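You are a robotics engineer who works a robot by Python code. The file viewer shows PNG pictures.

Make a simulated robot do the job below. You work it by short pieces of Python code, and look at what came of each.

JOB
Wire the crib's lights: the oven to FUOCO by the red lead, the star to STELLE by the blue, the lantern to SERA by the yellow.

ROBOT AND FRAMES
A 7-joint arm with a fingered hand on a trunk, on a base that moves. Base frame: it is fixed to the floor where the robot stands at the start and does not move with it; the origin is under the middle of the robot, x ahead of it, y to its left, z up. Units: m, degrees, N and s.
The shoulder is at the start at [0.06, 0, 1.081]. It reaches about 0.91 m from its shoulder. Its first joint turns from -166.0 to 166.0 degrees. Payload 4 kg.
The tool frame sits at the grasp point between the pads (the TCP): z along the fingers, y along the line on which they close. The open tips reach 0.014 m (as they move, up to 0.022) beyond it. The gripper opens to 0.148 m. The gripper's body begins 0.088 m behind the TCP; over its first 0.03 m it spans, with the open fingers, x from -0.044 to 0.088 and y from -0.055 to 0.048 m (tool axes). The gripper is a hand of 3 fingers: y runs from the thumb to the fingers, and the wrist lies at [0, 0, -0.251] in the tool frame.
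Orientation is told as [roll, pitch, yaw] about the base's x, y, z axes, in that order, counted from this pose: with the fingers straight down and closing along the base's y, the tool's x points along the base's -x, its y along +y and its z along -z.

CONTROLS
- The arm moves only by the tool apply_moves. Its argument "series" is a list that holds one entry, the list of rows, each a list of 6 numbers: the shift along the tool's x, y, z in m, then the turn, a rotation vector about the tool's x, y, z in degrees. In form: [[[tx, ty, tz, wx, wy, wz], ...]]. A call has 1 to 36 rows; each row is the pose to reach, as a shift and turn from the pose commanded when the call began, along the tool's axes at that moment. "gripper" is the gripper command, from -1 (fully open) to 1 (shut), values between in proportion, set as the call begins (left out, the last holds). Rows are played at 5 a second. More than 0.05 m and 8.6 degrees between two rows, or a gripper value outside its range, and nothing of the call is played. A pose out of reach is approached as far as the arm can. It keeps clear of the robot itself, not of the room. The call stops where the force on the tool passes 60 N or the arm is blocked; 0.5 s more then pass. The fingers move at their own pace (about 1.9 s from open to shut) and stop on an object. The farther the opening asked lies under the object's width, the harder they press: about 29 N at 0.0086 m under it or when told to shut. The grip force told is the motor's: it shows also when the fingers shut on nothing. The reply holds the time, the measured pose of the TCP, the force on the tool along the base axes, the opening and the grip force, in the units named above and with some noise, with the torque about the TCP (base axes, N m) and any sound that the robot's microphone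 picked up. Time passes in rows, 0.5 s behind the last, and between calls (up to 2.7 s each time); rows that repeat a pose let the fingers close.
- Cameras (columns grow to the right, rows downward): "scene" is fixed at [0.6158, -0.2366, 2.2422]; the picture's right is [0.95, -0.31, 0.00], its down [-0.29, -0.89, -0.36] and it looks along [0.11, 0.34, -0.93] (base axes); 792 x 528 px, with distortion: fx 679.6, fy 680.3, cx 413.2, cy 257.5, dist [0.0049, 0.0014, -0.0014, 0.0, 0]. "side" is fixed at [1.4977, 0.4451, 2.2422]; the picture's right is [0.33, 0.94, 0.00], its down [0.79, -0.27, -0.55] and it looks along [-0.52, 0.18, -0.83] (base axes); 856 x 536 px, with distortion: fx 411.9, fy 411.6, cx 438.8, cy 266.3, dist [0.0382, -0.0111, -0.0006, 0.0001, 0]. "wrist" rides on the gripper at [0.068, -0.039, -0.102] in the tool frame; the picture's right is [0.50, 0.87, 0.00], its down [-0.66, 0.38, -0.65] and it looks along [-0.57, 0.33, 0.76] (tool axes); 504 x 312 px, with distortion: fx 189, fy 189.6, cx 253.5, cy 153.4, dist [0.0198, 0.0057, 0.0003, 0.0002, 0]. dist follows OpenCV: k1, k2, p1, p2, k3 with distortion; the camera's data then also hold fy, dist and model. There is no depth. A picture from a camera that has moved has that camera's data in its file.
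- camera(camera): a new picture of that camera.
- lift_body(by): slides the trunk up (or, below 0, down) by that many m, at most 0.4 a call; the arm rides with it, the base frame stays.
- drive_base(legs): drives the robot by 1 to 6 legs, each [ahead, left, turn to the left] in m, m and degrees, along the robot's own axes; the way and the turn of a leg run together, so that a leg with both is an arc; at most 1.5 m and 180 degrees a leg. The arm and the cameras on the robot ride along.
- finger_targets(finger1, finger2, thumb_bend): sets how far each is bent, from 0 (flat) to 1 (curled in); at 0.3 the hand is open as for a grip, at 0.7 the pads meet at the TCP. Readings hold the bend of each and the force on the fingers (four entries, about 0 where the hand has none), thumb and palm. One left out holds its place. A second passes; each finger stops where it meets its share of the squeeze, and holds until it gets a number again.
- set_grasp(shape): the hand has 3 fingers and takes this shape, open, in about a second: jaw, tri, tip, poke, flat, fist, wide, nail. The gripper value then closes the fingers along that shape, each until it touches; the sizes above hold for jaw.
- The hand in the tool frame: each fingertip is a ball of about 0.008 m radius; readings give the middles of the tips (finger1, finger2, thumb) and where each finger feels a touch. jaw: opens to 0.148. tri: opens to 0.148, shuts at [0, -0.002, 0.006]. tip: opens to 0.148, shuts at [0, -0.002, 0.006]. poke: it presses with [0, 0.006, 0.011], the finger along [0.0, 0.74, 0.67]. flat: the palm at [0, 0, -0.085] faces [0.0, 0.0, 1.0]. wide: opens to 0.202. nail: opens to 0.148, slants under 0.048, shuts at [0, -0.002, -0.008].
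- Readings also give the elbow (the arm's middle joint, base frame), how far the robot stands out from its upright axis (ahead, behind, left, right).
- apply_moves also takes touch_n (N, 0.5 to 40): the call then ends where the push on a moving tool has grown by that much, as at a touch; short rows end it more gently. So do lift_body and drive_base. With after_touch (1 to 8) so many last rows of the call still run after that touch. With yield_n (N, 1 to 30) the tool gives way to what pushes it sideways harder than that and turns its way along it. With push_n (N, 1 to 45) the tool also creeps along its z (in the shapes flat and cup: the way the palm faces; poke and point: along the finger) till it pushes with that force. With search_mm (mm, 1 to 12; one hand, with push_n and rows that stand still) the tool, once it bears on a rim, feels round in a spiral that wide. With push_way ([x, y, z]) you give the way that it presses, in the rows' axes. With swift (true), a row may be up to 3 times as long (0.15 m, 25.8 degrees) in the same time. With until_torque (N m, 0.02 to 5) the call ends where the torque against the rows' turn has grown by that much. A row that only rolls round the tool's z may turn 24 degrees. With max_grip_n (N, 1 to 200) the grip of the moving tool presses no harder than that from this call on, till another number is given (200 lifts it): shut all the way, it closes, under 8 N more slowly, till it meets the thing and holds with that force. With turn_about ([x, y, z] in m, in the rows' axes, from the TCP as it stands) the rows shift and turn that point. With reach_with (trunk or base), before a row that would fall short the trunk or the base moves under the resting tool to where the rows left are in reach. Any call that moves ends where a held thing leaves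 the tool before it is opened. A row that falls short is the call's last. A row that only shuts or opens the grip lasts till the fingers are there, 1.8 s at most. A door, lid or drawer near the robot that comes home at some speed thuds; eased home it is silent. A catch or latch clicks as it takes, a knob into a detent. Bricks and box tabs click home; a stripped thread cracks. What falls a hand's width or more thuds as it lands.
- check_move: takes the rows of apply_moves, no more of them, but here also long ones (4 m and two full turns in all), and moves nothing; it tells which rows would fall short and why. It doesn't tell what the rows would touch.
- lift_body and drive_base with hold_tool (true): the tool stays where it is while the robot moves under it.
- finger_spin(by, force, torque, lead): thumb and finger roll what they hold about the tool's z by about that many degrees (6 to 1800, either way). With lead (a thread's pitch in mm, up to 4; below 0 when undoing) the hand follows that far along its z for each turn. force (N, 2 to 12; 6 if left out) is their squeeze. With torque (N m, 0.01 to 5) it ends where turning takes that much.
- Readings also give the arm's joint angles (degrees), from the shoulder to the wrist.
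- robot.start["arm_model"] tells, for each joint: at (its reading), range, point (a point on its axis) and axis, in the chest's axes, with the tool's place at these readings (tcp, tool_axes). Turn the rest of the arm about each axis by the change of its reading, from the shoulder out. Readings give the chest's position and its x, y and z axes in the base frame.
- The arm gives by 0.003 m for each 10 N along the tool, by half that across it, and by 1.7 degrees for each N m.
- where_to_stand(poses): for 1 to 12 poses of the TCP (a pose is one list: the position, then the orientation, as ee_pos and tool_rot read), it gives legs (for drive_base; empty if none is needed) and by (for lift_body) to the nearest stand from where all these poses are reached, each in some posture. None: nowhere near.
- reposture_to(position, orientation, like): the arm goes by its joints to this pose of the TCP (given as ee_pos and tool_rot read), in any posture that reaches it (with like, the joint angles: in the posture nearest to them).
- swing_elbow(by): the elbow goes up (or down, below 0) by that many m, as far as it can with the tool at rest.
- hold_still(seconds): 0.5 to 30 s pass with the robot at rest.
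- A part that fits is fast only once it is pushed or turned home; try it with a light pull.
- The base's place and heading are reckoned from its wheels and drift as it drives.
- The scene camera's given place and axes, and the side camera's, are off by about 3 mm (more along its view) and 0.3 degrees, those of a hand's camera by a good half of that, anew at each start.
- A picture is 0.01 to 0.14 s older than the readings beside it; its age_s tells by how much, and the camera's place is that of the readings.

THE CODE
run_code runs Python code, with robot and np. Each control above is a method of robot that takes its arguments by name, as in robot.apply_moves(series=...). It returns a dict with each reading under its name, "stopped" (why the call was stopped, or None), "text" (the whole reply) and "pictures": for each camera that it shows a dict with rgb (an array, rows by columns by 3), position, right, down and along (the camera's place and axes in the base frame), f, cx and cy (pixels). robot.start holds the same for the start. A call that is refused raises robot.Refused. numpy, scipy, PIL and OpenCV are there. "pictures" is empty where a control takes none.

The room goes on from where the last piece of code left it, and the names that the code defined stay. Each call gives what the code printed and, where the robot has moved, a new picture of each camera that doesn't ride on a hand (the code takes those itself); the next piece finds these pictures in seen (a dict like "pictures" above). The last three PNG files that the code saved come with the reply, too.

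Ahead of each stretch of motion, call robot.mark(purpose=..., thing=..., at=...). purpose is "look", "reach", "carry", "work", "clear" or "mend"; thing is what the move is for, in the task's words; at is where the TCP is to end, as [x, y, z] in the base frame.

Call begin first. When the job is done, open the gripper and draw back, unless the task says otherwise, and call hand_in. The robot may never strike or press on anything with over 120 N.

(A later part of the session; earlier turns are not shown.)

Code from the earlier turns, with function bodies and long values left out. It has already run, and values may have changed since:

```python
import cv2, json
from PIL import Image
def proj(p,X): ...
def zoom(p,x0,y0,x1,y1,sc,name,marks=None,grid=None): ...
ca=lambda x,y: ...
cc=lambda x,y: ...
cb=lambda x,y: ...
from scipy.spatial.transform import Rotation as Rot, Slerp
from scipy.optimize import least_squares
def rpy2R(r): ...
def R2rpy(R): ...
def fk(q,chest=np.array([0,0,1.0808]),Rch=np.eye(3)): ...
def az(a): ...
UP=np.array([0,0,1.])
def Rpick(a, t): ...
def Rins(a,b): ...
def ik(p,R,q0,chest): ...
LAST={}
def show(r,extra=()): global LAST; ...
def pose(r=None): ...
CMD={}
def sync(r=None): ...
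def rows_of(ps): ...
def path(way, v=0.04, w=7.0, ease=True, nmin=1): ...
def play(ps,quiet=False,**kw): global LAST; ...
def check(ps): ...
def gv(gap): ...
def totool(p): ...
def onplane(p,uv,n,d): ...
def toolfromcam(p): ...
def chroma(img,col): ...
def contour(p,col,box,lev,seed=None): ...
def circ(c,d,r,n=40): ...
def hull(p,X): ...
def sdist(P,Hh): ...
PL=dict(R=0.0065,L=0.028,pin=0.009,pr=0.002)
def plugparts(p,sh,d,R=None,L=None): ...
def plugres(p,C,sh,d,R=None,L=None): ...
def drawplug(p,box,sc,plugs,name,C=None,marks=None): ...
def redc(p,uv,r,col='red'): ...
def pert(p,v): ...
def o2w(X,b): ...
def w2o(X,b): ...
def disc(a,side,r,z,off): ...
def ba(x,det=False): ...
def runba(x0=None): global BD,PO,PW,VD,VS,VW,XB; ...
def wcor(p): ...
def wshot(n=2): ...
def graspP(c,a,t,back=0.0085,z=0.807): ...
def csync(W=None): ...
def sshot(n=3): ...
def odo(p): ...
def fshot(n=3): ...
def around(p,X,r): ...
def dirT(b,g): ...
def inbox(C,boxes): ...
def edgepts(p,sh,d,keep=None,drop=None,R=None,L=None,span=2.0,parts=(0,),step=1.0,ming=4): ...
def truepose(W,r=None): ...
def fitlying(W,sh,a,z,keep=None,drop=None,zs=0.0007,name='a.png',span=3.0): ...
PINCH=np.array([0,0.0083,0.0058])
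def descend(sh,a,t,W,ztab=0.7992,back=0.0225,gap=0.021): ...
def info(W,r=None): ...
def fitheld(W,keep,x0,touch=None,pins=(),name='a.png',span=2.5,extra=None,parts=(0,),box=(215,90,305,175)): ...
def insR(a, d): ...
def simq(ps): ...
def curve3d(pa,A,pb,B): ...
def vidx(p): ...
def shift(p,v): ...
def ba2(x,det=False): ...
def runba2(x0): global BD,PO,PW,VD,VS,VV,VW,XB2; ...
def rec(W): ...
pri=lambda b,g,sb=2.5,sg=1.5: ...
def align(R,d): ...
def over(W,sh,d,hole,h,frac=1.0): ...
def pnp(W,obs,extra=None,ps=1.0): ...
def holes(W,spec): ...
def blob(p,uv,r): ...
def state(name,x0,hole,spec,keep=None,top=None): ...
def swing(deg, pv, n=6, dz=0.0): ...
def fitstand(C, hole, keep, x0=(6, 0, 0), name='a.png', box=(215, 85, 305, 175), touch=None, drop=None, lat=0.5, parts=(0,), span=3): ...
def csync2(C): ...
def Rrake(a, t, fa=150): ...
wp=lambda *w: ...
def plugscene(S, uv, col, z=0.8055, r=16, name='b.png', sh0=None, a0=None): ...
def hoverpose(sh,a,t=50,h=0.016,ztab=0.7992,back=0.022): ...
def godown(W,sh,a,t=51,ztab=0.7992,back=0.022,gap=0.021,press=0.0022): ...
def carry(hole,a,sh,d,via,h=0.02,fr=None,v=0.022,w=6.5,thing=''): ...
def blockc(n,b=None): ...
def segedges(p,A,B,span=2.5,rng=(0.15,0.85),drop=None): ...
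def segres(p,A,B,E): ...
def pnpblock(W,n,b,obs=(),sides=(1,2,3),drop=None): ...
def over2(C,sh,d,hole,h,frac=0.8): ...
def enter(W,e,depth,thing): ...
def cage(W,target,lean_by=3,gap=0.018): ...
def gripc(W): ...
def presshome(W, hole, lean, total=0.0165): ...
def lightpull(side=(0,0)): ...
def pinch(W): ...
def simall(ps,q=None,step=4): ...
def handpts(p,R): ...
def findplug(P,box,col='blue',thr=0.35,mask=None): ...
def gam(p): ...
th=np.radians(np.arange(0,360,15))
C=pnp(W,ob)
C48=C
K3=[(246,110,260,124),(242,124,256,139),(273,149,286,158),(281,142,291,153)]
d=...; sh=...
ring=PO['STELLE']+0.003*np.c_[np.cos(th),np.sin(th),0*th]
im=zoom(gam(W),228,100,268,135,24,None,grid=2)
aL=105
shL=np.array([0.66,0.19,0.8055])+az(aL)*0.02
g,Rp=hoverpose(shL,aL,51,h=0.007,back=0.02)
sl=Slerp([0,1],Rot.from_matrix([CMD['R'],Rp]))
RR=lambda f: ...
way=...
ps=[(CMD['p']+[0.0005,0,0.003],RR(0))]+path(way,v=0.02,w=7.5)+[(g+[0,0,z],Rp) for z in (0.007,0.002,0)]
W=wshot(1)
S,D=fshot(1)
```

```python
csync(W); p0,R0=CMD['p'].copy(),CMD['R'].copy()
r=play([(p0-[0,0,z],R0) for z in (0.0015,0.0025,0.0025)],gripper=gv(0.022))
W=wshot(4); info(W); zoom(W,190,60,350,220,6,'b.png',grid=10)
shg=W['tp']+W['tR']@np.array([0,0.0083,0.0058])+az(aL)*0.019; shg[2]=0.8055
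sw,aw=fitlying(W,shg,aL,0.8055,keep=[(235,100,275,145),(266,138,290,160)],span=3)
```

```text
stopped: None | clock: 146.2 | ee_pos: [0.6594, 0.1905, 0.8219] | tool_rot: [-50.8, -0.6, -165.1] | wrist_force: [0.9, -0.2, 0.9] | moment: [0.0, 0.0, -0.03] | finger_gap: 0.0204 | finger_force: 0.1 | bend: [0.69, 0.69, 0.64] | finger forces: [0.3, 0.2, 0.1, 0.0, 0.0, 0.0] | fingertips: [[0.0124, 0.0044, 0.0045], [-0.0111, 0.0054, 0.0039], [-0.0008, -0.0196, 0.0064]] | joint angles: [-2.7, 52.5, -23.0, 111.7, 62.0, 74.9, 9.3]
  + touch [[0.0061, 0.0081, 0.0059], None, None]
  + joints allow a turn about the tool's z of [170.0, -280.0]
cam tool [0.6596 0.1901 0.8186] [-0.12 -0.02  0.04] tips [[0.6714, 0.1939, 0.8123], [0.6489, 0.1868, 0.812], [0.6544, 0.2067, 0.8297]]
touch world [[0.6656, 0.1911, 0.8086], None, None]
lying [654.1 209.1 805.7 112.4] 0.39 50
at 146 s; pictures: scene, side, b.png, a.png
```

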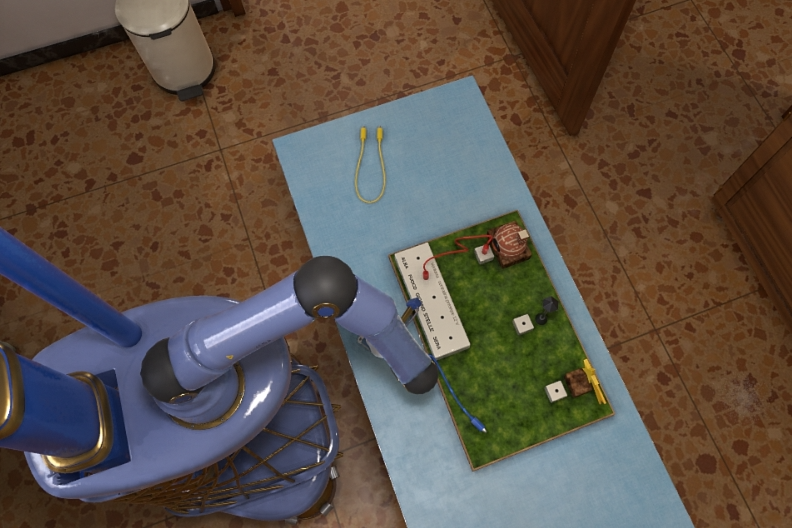

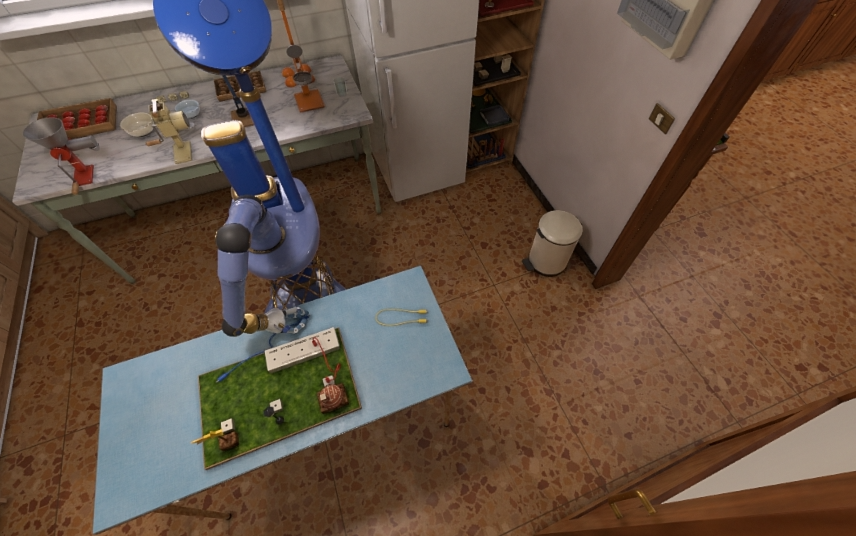

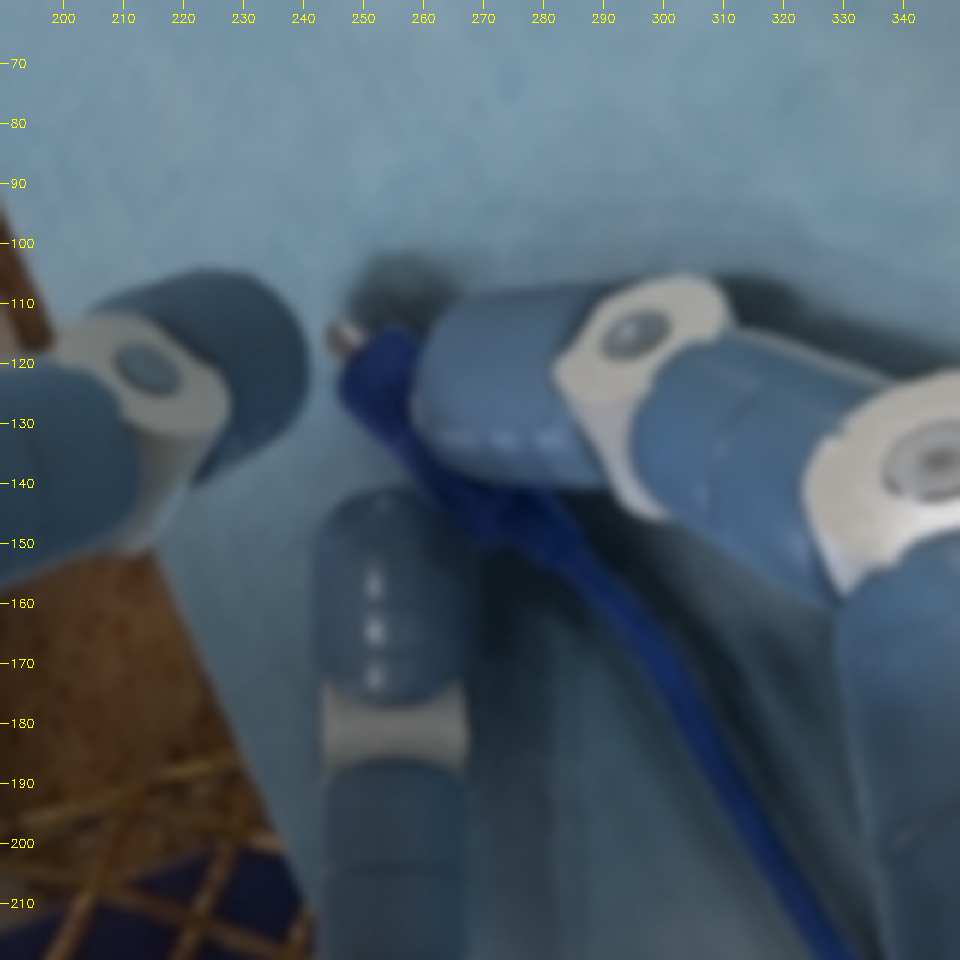

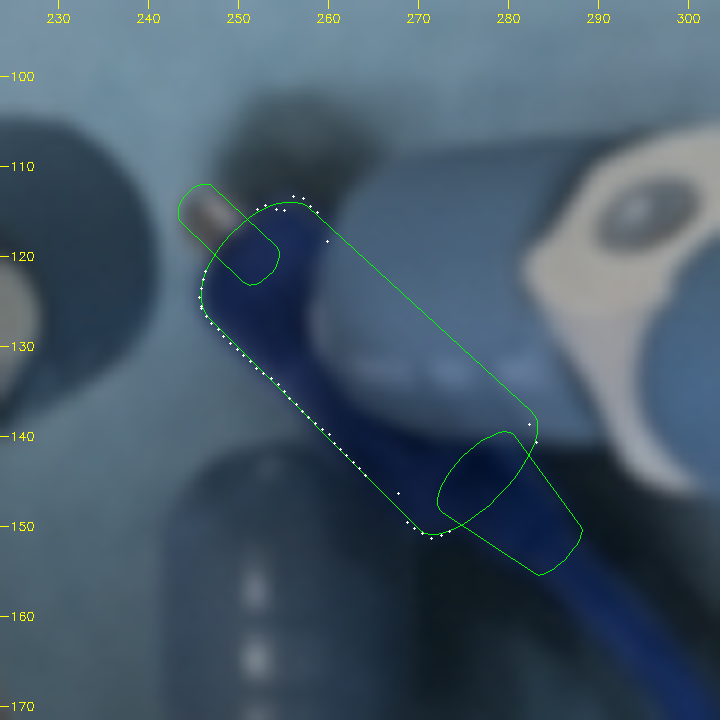

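```python
R0=np.diag([-1.,1.,-1.]); print(R2rpy(W['tR']))
def godown2(sh,a,t=51,ztab=0.7992,back=0.0235,gap=0.021,press=0.0032):
    g,R=hoverpose(sh,a,t,0,ztab,back)
    r=play([(g+[0,0,z],R) for z in (0.0035,0.001,-0.001,-press,-press)],gripper=gv(gap),touch_n=12); W=wshot(2); info(W); return W
g,Rp=hoverpose(sw,aw,51,0.006,back=0.0235)
robot.mark(purpose='mend',thing='blue plug: grip anew',at=[float(v) for v in g-[0,0,0.006]])
csync(W); CMD['p']=CMD['p']+[0,0,0.001]
r=play([(CMD['p']+[0,0,0.0005],CMD['R'])]+path([(g,Rp)],v=0.003,w=4,ease=False),gripper=gv(0.027))
W=wshot(4); info(W)
sw2,aw2=fitlying(W,sw,aw,0.8055,keep=[(235,100,275,145),(266,138,290,160)],span=3)
```

```text
[ -50.6526245    -0.4182649  -165.16073745]
stopped: None | clock: 147.6 | ee_pos: [0.6622, 0.1881, 0.8252] | tool_rot: [-51.4, 0.1, -157.4] | wrist_force: [-0.3, 0.7, 0.4] | moment: [0.02, -0.02, -0.02] | finger_gap: 0.026 | finger_force: 0.0 | bend: [0.67, 0.67, 0.63] | finger forces: [0.1, 0.0, 0.0, 0.0, 0.0, 0.1] | fingertips: [[0.0152, 0.0065, 0.0039], [-0.0142, 0.0074, 0.0045], [0.0002, -0.0215, 0.0054]] | joint angles: [-3.1, 53.9, -22.6, 106.1, 56.4, 78.4, 9.3]
  + joints allow a turn about the tool's z of [170.0, -280.0]
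cam tool [0.6632 0.188  0.8232] [-5.131e+01  7.000e-02 -1.575e+02] tips [[0.6776, 0.1928, 0.8157], [0.6505, 0.1815, 0.8145], [0.6566, 0.2043, 0.8366]]
lying [655.1 207.7 805.5 100.6] 0.48 47
at 148 s; pictures: scene, side, a.png
```

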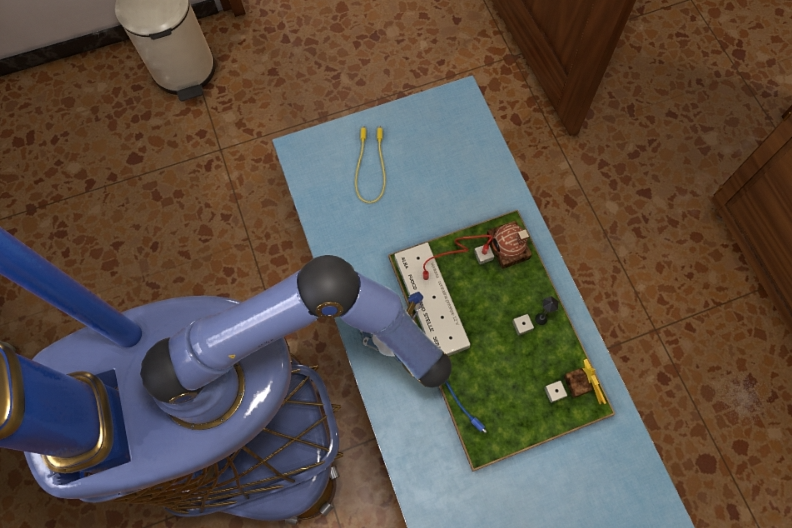

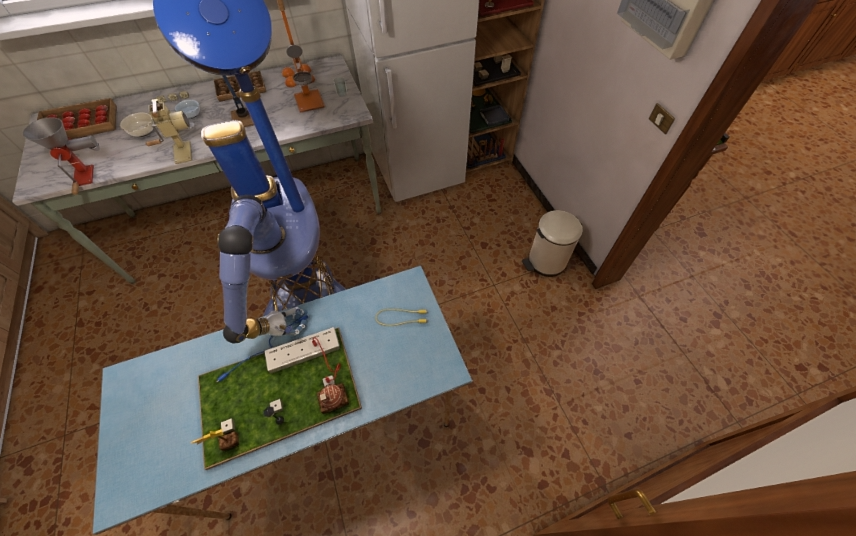

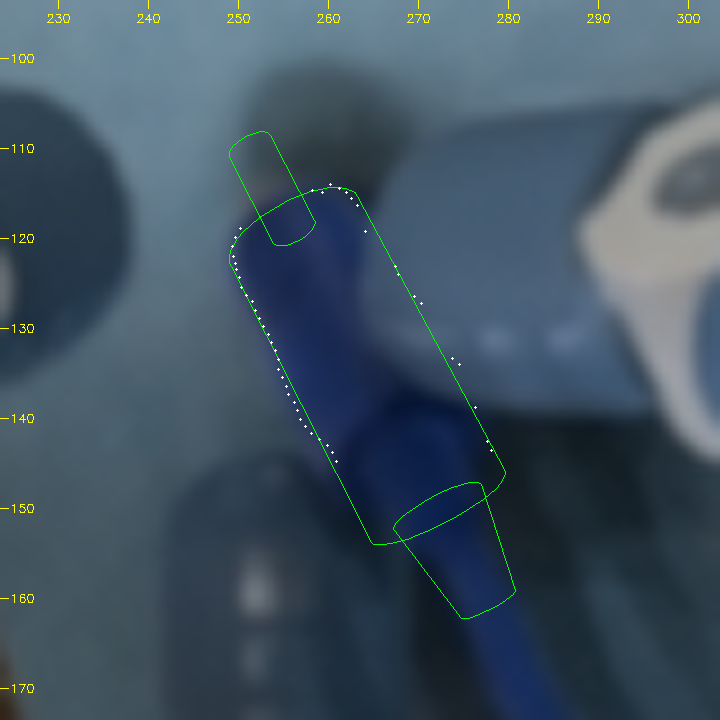

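```python
W=wshot(4); info(W); zoom(gam(W),190,60,350,220,6,'b.png',grid=10)
c=chroma(W['rgb'],'blue'); zoom(np.clip(np.dstack([c]*3)*300,0,255).astype(np.uint8),190,60,350,220,6,'c.png',grid=10)
```

```text
cam tool [0.6632 0.188  0.8232] [-5.131e+01  7.000e-02 -1.575e+02] tips [[0.6776, 0.1928, 0.8157], [0.6505, 0.1815, 0.8145], [0.6566, 0.2043, 0.8366]]
at 148 s; pictures: b.png, c.png
```

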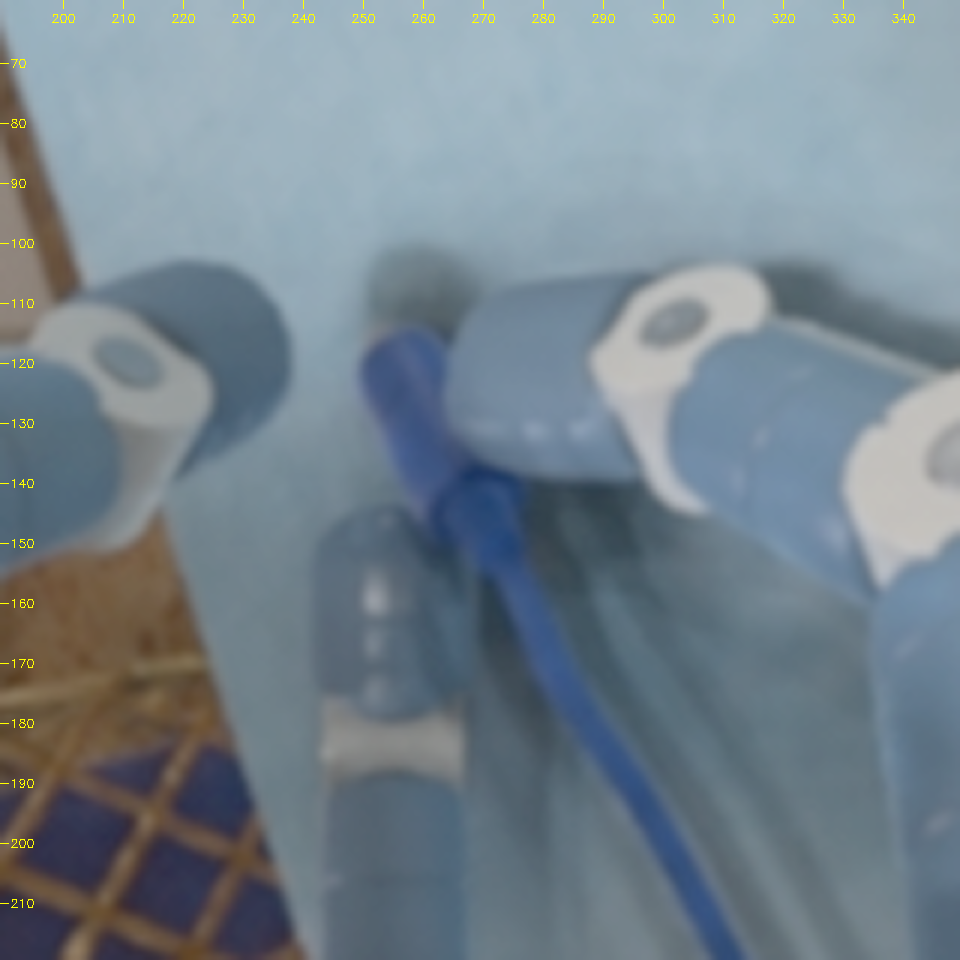

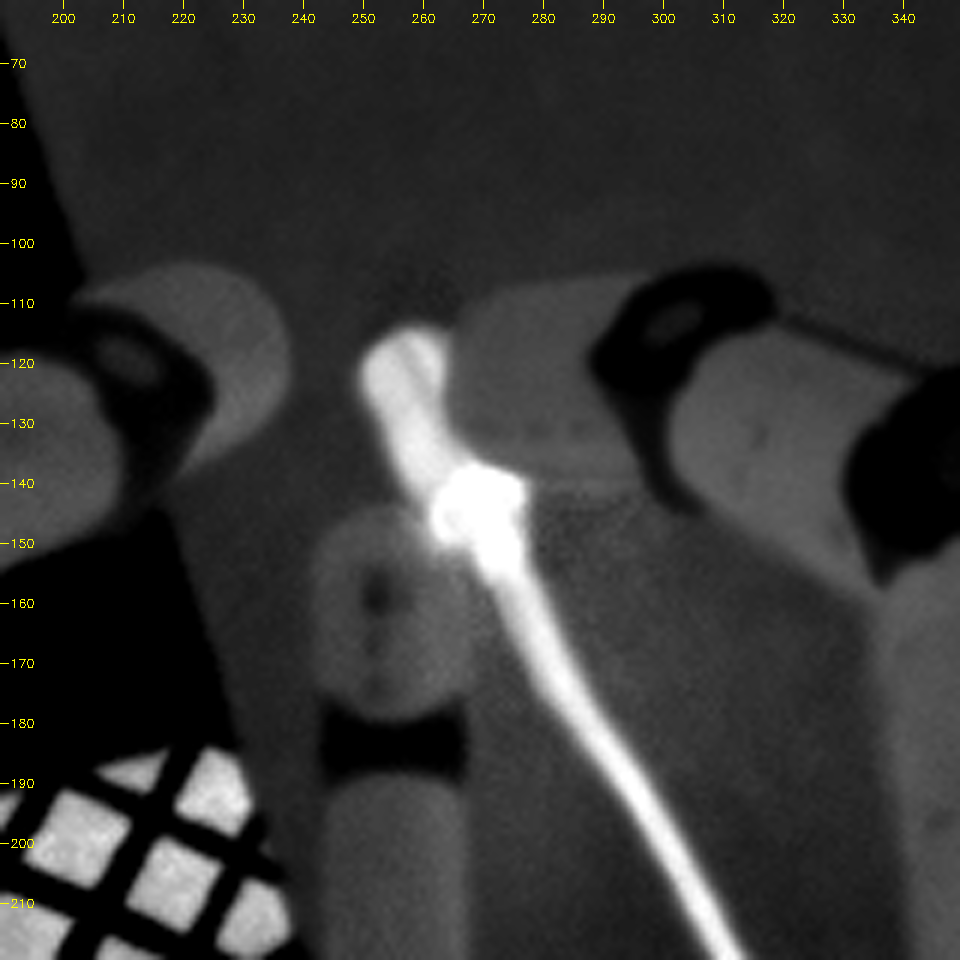

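```python
def dirW(a,pt): return az(a)*np.cos(np.radians(pt))-UP*np.sin(np.radians(pt))
def fittilt(W,sh,a,pt,keep,ztab=0.7992,span=3,parts=(0,1),name='a.png',drop=None):
    x=np.r_[np.array(sh)*1000,a,pt]
    def low(x):
        s=x[:3]/1000; d=dirW(x[3],x[4]); c=np.cos(np.radians(x[4]))
        return min(s[2]-PL['R']*c,(s+d*PL['pin'])[2]-0.002*c,(s-d*PL['L'])[2]-PL['R']*c)
    for it in range(5):
        E=edgepts(W,x[:3]/1000,dirW(x[3],x[4]),keep,drop,span=span if it<2 else 1.3,parts=parts)
        r=least_squares(lambda x:np.r_[plugres(W,E,x[:3]/1000,dirW(x[3],x[4]))/np.sqrt(len(E)/10)/.3,(low(x)-ztab)/0.0007],x,loss='soft_l1',f_scale=.5); x=r.x
    sd=np.sqrt(np.diag(np.linalg.inv(r.jac.T@r.jac)))
    print('tilted',x.round(1),'sd',sd.round(1),'cost',round(r.cost,2),len(E)); s=x[:3]/1000; d=dirW(x[3],x[4])
    u=proj(W,s-d*.014)[0].astype(int); drawplug(gam(W),(u[0]-40,u[1]-40,u[0]+40,u[1]+40),11,[(s,d)],name,E); return s,x[3],x[4]
s5,a5,p5=fittilt(W,[0.654,0.209,0.8055],108,15,[(245,110,263,118),(245,118,257,138),(255,138,263,144),(260,146,268,156),(274,141,282,158)])
print('pinch point',s5-dirW(a5,p5)*0.022)
```

```text
tilted [657.  207.8 806.5  90.5  -1.6] sd [2.5 0.5 2.8 6.  6.9] cost 9.11 49
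pinch point [0.65714441 0.18584907 0.80585913]
at 148 s; pictures: a.png
```

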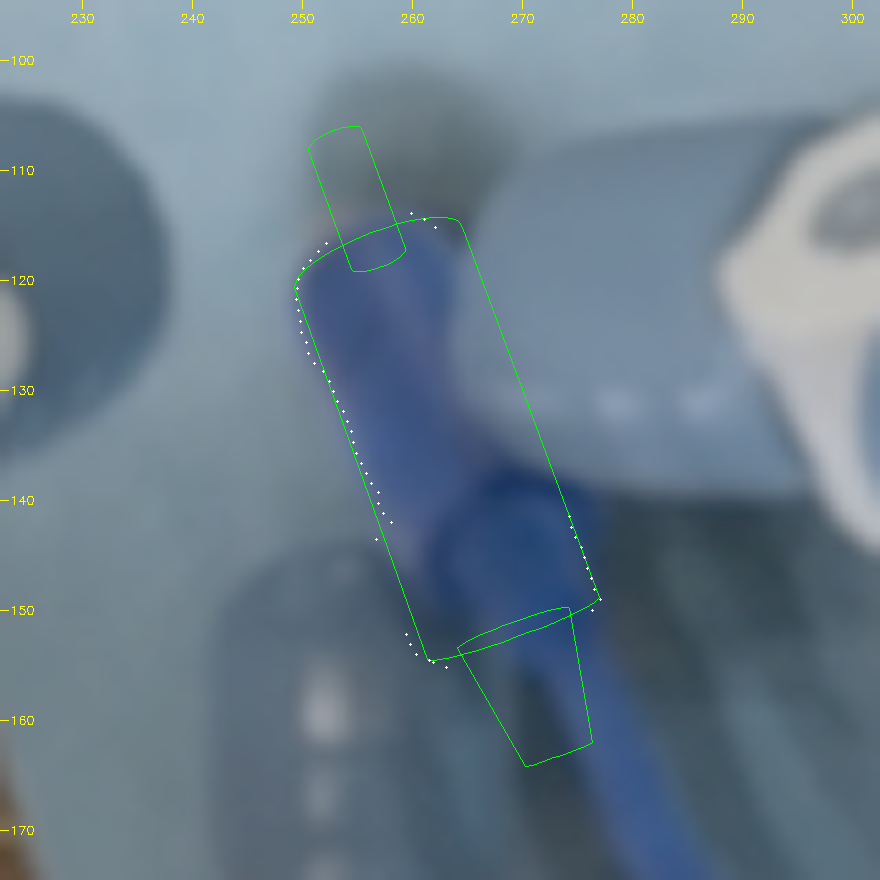

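```python
def lowz(s,d):
    c=np.sqrt(1-d[2]**2); return min(s[2]-PL['R']*c,(s+d*PL['pin'])[2]-0.002*c,(s-d*PL['L'])[2]-PL['R']*c)
def f(x):
    s=x[:3]/1000; d=dirW(x[3],x[4])
    return np.r_[(proj(W,s)[0]-[256.5,121])/.7,(proj(W,s-d*PL['L'])[0]-[269.3,144.3])/.7,(proj(W,s-d*(PL['L']+.009))[0]-[273.2,152.5])/1,(proj(W,s+d*.008)[0]-[253,115.5])/1.5,(lowz(s,d)-0.7992)/.0005]
for x0 in ([654,209,805.5,125,0],[654,209,805.5,112,20]):
    r=least_squares(f,x0); print(r.x.round(1),r.cost)
s5,a5,p5=r.x[:3]/1000,r.x[3],r.x[4]
drawplug(gam(W),(225,95,305,175),11,[(s5,dirW(a5,p5))],'a.png',None)
print('pinch point',s5-dirW(a5,p5)*0.022, 'cam',W['position'])
S,D=fshot(3); zoom(D,250,290,330,360,12,'b.png',grid=10,marks=[proj(D,s5)[0],proj(D,s5-dirW(a5,p5)*0.027)[0]])
zoom(gam(W),220,120,504,312,3,'c.png',grid=20)
```

```text
[654.4 206.5 804.9 117.7  21.2] 0.63411424924044
[654.4 206.5 804.9 117.7  21.2] 0.6341142492406255
pinch point [0.66391748 0.18839274 0.81288839] cam [0.74353024 0.16353661 0.91597393]
at 148 s; pictures: a.png, b.png, c.png
```

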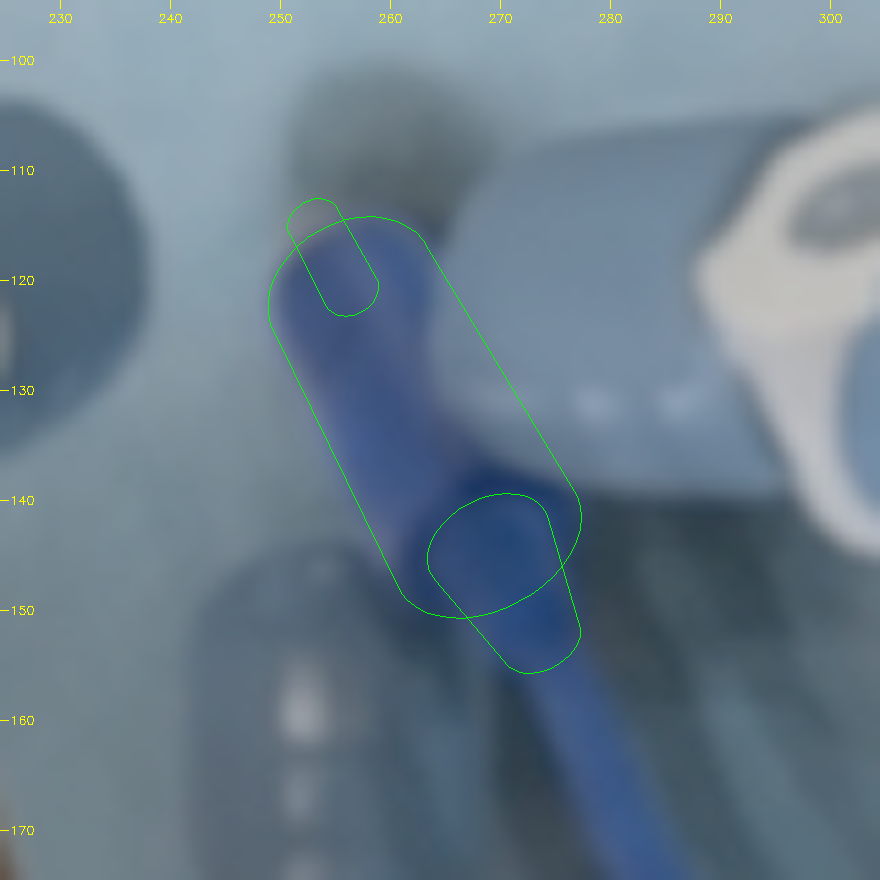

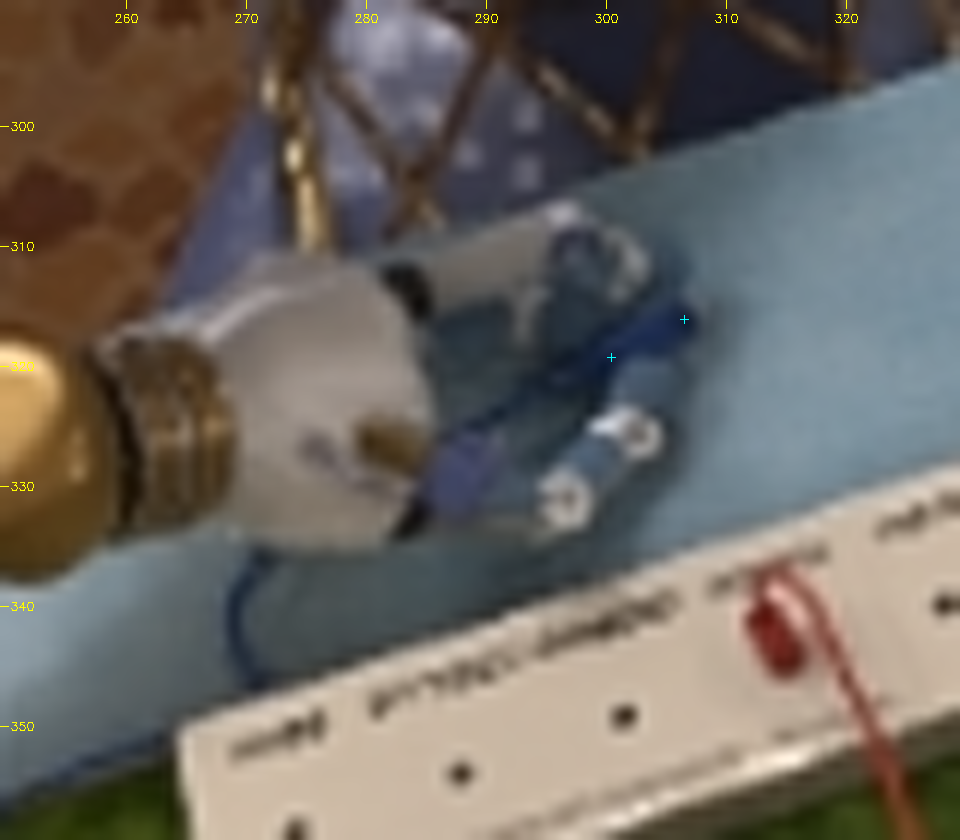

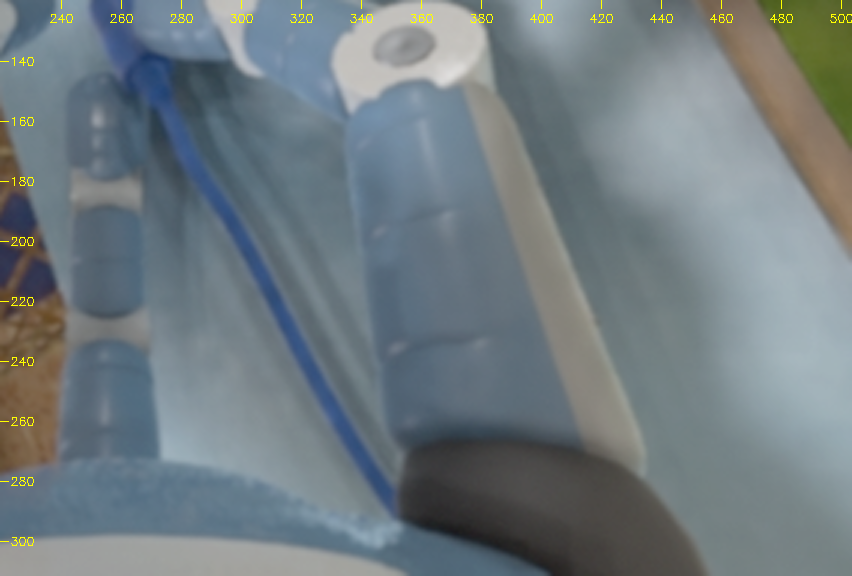

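```python
print(LAST.get('shape'))
csync(W); tm=W['tp']+W['tR']@np.mean(LAST['fingertips'][:2],0)
tgt=np.r_[(s5-az(a5)*0.0243)[:2],0.8075]; dlt=tgt-tm; print(dlt)
pA,RA=CMD['p'].copy(),CMD['R'].copy()
RB=Rpick(114,51)
r=play([(pA+dlt*[u,u,v],RB) for u,v in ((0.6,0.15),(1,0.45),(1,0.75),(1,1),(1,1))],touch_n=6)
W=wshot(3); info(W); zoom(gam(W),190,60,350,220,6,'b.png',grid=10)
drawplug(gam(W),(225,95,305,175),11,[(s5,dirW(a5,p5))],'a.png',None)
```

```text
jaw
[ 0.00161488 -0.00212626 -0.00760196]
stopped: None | clock: 148.9 | ee_pos: [0.664, 0.186, 0.8169] | tool_rot: [-51.0, -0.3, -156.1] | wrist_force: [0.2, 0.7, 0.9] | moment: [-0.03, 0.02, 0.03] | finger_gap: 0.026 | finger_force: 0.0 | bend: [0.67, 0.67, 0.63] | finger forces: [0.0, 0.6, 0.1, 0.0, 0.0, 0.1] | fingertips: [[0.0152, 0.0065, 0.0039], [-0.0142, 0.0074, 0.0045], [0.0002, -0.0215, 0.0054]] | joint angles: [-3.1, 55.4, -22.4, 104.4, 55.7, 78.4, 9.3]
  + touch [None, [-0.0147, 0.0119, 0.0076], None]
  + joints allow a turn about the tool's z of [170.0, -270.0]
cam tool [0.6642 0.1864 0.8156] [ -50.98   -0.26 -156.22] tips [[0.6785, 0.1915, 0.8081], [0.6516, 0.1796, 0.8071], [0.6573, 0.2027, 0.8289]]
touch world [None, [0.6513, 0.179, 0.8017], None]
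at 149 s; pictures: scene, side, b.png, a.png
```

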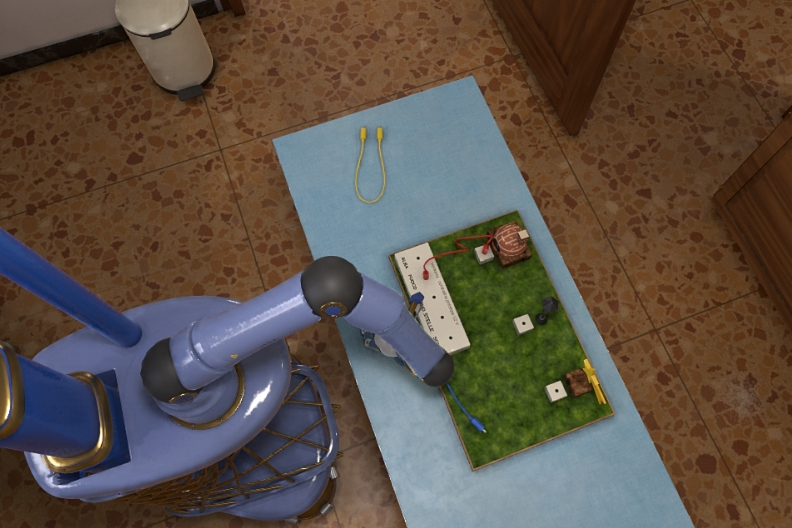

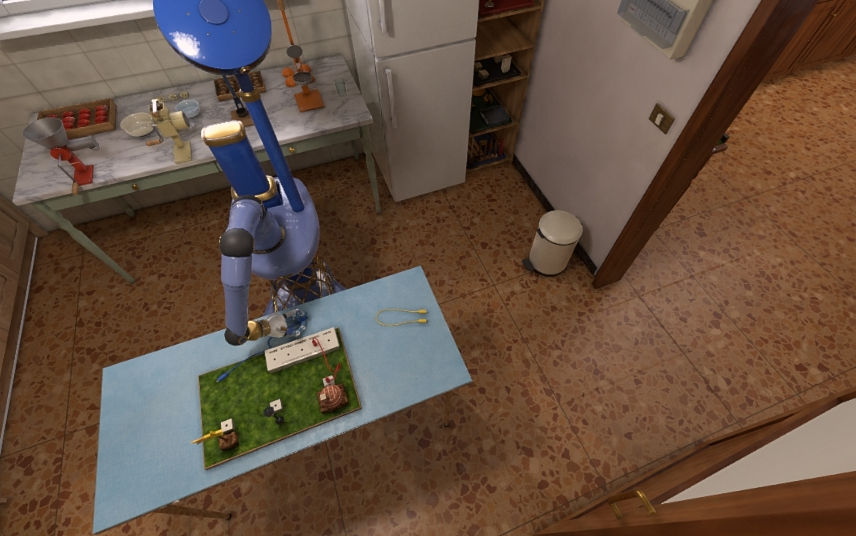

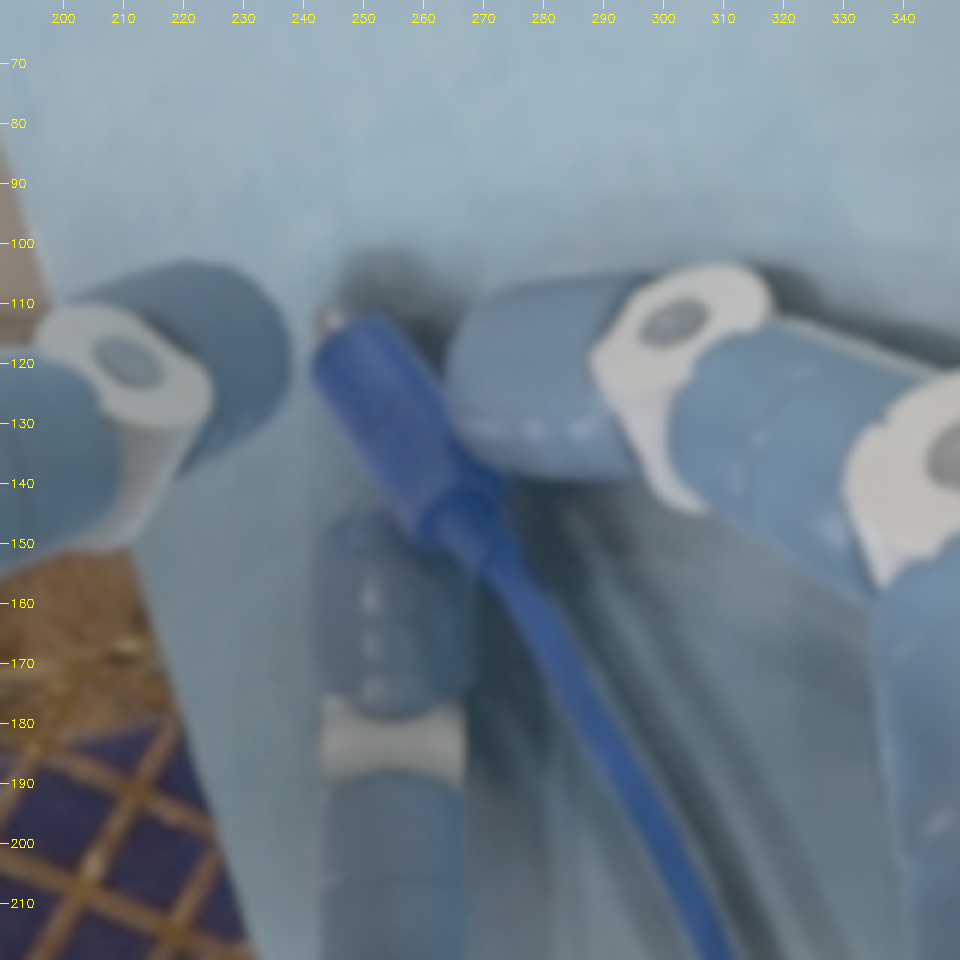

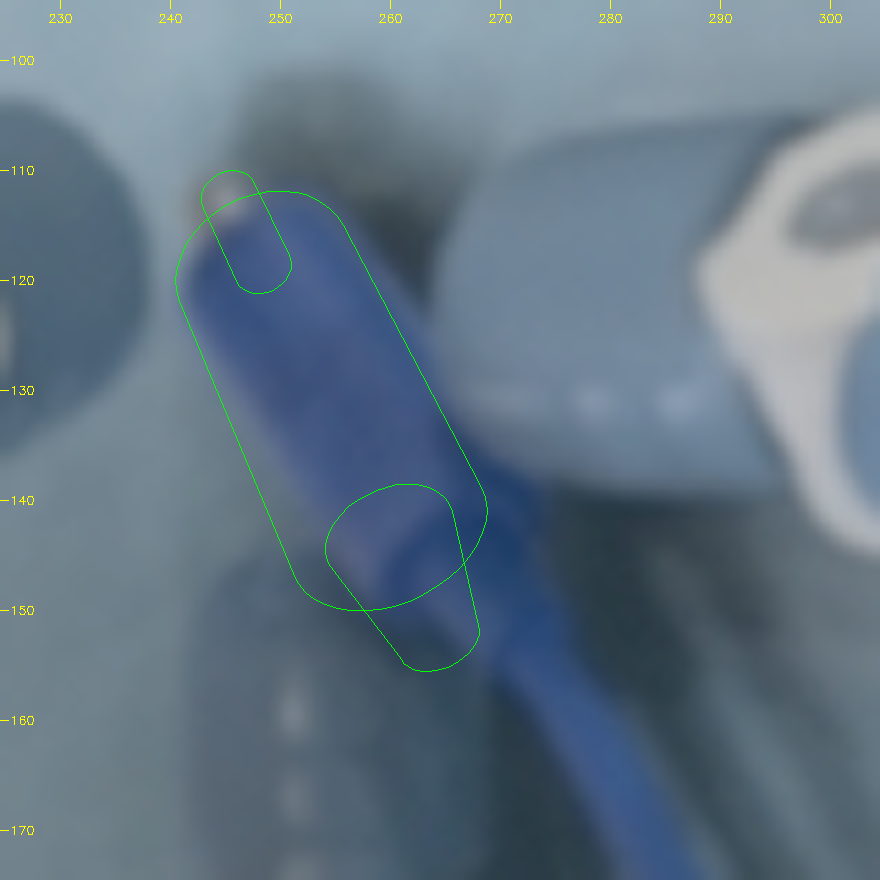

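```python
def f(x):
    s=x[:3]/1000; d=dirW(x[3],x[4])
    return np.r_[(proj(W,s)[0]-[249,119])/.7,(proj(W,s-d*PL['L'])[0]-[266.5,144.5])/.7,(proj(W,s-d*(PL['L']+.009))[0]-[272.8,154])/1,(proj(W,s+d*.008)[0]-[244.7,113])/1,(lowz(s,d)-0.7992)/.0005]
r=least_squares(f,[654,207,805.5,116,12]); print(r.x.round(1),r.cost)
s6,a6,p6=fittilt(W,r.x[:3]/1000,r.x[3],r.x[4],[(247,108,263,128),(238,116,255,142),(262,151,272,158),(272,141,282,155)],span=1.3)
d6=dirW(a6,p6); shT=W['tR'].T@(s6-W['tp']); dT=W['tR'].T@d6; print('tool frame',shT*1000,dT,np.degrees(np.arctan2(-dT[1],dT[2])))
for t in LAST['fingertips']:
    v=np.array(t)-shT; print('along',round(-v@dT*1000,1),'perp',((v-dT*(v@dT))*1000).round(1),'n',round(v@[0,dT[2],-dT[1]]*1000,1))
```

```text
[655.1 206.  805.2 117.7  11.1] 0.11934671985991986
tilted [655.4 206.4 805.5 116.9   9.7] sd [0.7 0.5 0.7 1.7 2.3] cost 3.6 69
tool frame [ 0.05241053 -5.84722646 23.3705194 ] [-0.05230715 -0.48867919  0.87088804] 29.297979555539982
along 23.8 perp [13.9  0.7  1.2] n 1.2
along 22.2 perp [-15.4   2.4   0.4] n 2.3
along 8.0 perp [ -0.3 -19.6 -11. ] n -22.4
at 149 s; pictures: a.png
```

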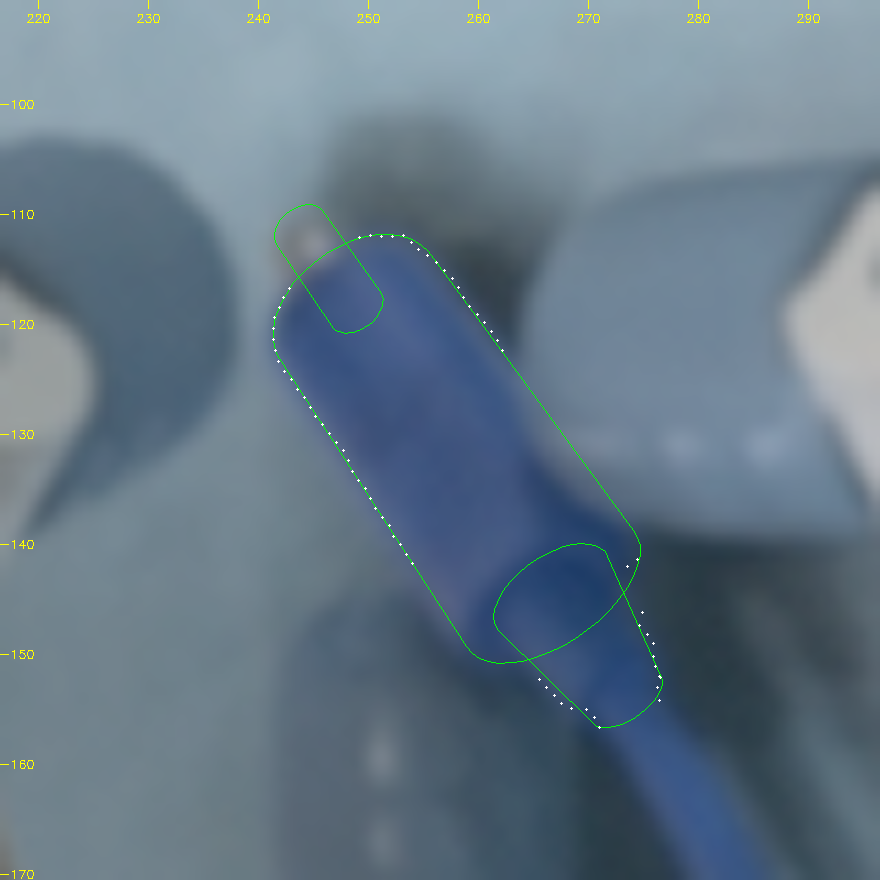

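```python
r=robot.finger_targets(finger1=0.80,finger2=0.80); show(r)
W=wshot(4); info(W); W50=W
K4=[(245,105,257,122),(238,118,255,140),(262,151,272,158),(272,142,284,155)]
sh,d,x=fitheld(W,K4,[0,-5.8,23.4,29.3,0],LAST['touch'],extra=pri(29,0,4,2),parts=(0,1),span=2.0)
sh50,d50,x50=sh,d,x
def tipsrel(sh,d):
    for t in LAST['fingertips']:
        v=np.array(t)-sh; print('along',round(-v@d*1000,1),'n',round(v@[0,d[2],-d[1]]*1000,1),end=' | ')
    print()
tipsrel(sh,d)
```

```text
stopped: None | clock: 149.9 | ee_pos: [0.664, 0.186, 0.8169] | tool_rot: [-50.9, -0.2, -156.2] | wrist_force: [0.0, 0.5, -0.7] | moment: [0.02, -0.01, 0.02] | finger_gap: 0.0103 | finger_force: 12.1 | bend: [0.72, 0.69, 0.63] | finger forces: [12.5, 12.5, 0.0, 0.0, 0.0, 0.0] | fingertips: [[0.0092, -0.0006, 0.0004], [-0.0127, 0.0018, 0.0029], [0.0002, -0.0215, 0.0054]] | joint angles: [-3.1, 55.4, -22.4, 104.4, 55.7, 78.3, 9.3]
  + mean force [0.03, -0.04, -0.02]
  + touch [[0.0043, 0.0003, -0.001], [-0.008, 0.0008, 0.0008], None]
cam tool [0.6642 0.1863 0.8156] [ -50.92   -0.22 -156.25] tips [[0.6723, 0.1907, 0.8158], [0.6521, 0.1822, 0.8124], [0.6573, 0.2027, 0.8289]]
touch world [[0.6685, 0.1872, 0.816], [0.6568, 0.1832, 0.8145], None]
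held [-1.6 -5.7 20.2 38.5 -0.7] sd [0.8 0.5 1.5 2.5 1.6] cost 19.8 n 19 touch from shoulder [20.4, 19.1] pin tip [ -1.7 -11.3  27.3]
along 18.8 n -8.4 | along 18.1 n -4.9 | along 1.7 n -21.6 |
at 150 s; pictures: scene, side, a.png
```

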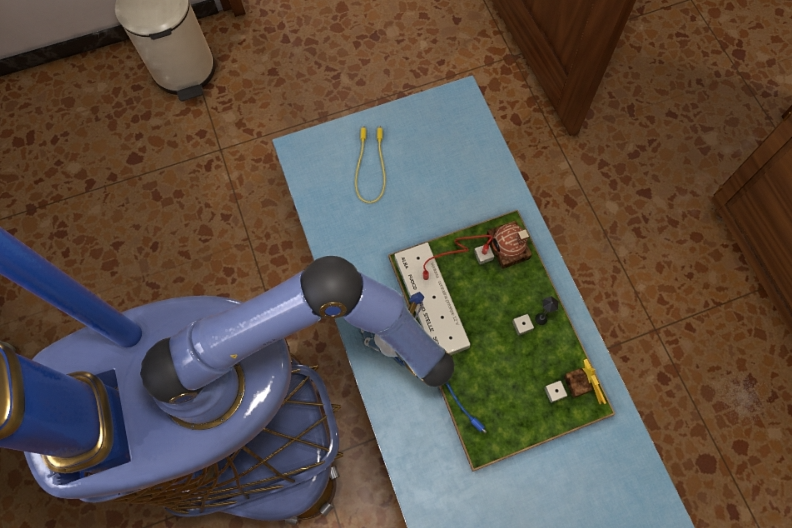

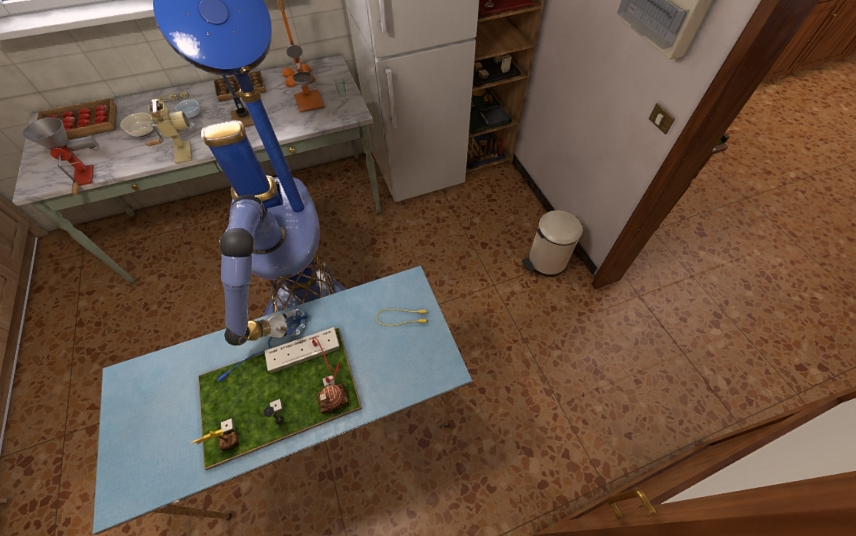

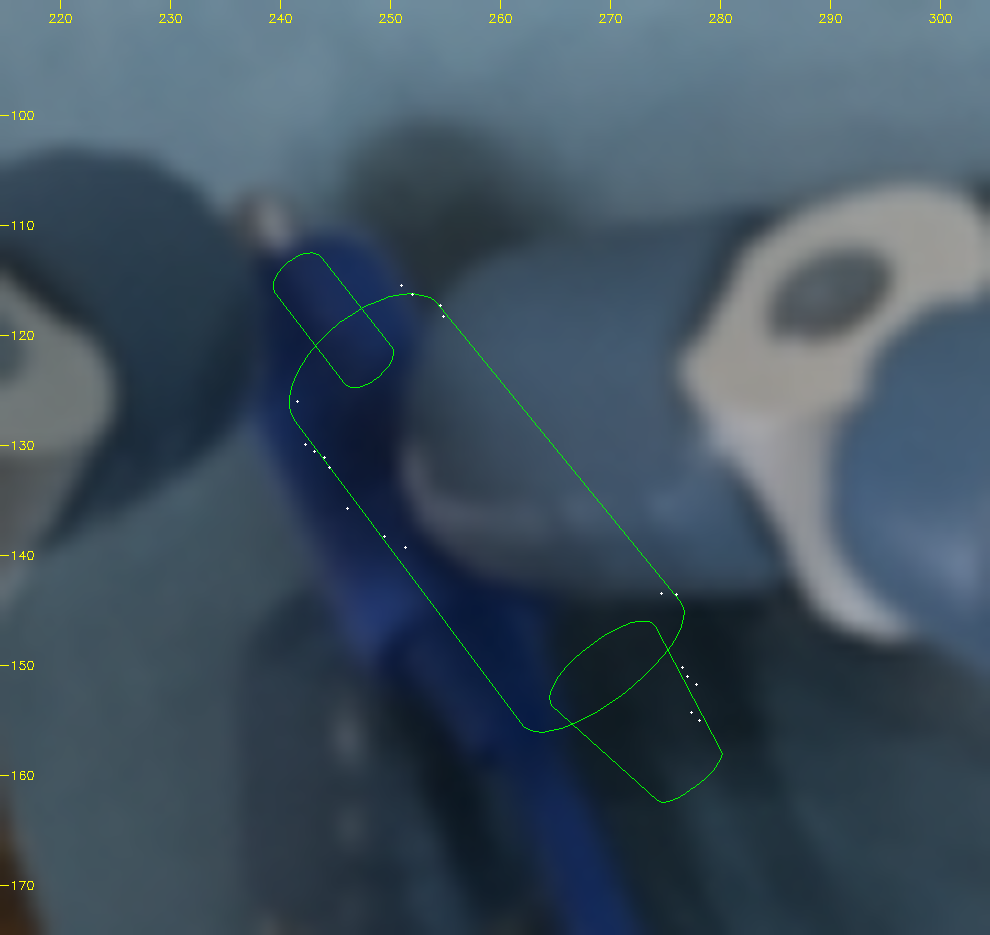

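```python
def guess(W,pts,touch):
    T=totool(W); m=np.mean(touch[:2],0)
    def f(x):
        s=x[:3]/1000; d=dirT(x[3],x[4]); e=(m-s)-d*((m-s)@d)
        return np.r_[np.concatenate([(proj(T,s+d*t)[0]-uv)/.8 for t,uv in pts]),e[0]/.0005,e[1:]@[d[2],-d[1]]/.0012,x[4]/4]
    r=least_squares(f,[0,-8,20,30,0]); print('guess',r.x.round(1),round(r.cost,2)); return r.x
x=guess(W,[(0.008,(238.7,110)),(0,(243,118)),(-0.0273,(256,146)),(-0.0363,(262.5,156))],LAST['touch'])
K5=[(243,105,254,117),(234,128,250,150),(250,151,260,160),(262,144,270,156)]
sh,d,x=fitheld(W,K5,x,LAST['touch'],pins=[(totool(W),np.array([238.7,109.8]),0.5)] if False else (),extra=pri(x[3],0,5,3),parts=(0,1),span=1.5)
sh50,d50,x50=sh,d,x; tipsrel(sh,d)
drawplug(gam(totool(W)),(215,90,305,175),11,[(sh,d)],'b.png',None)
print('world',W['tp']+W['tR']@sh,W['tR']@d)
```

```text
guess [ -1.1 -10.6  22.5  26.6   1.5] 1.24
held [ -0.6 -10.5  21.4  27.6   2.2] sd [0.4 0.4 0.7 1.4 1.1] cost 9.5 n 44 touch from shoulder [24.6, 23.8] pin tip [ -0.2 -14.7  29.4]
along 22.8 n -0.9 | along 22.5 n 2.4 | along 9.1 n -17.1 | 
world [0.65427926 0.20737254 0.81031653] [-0.35950309  0.91151251 -0.19973232]
at 150 s; pictures: a.png, b.png
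```

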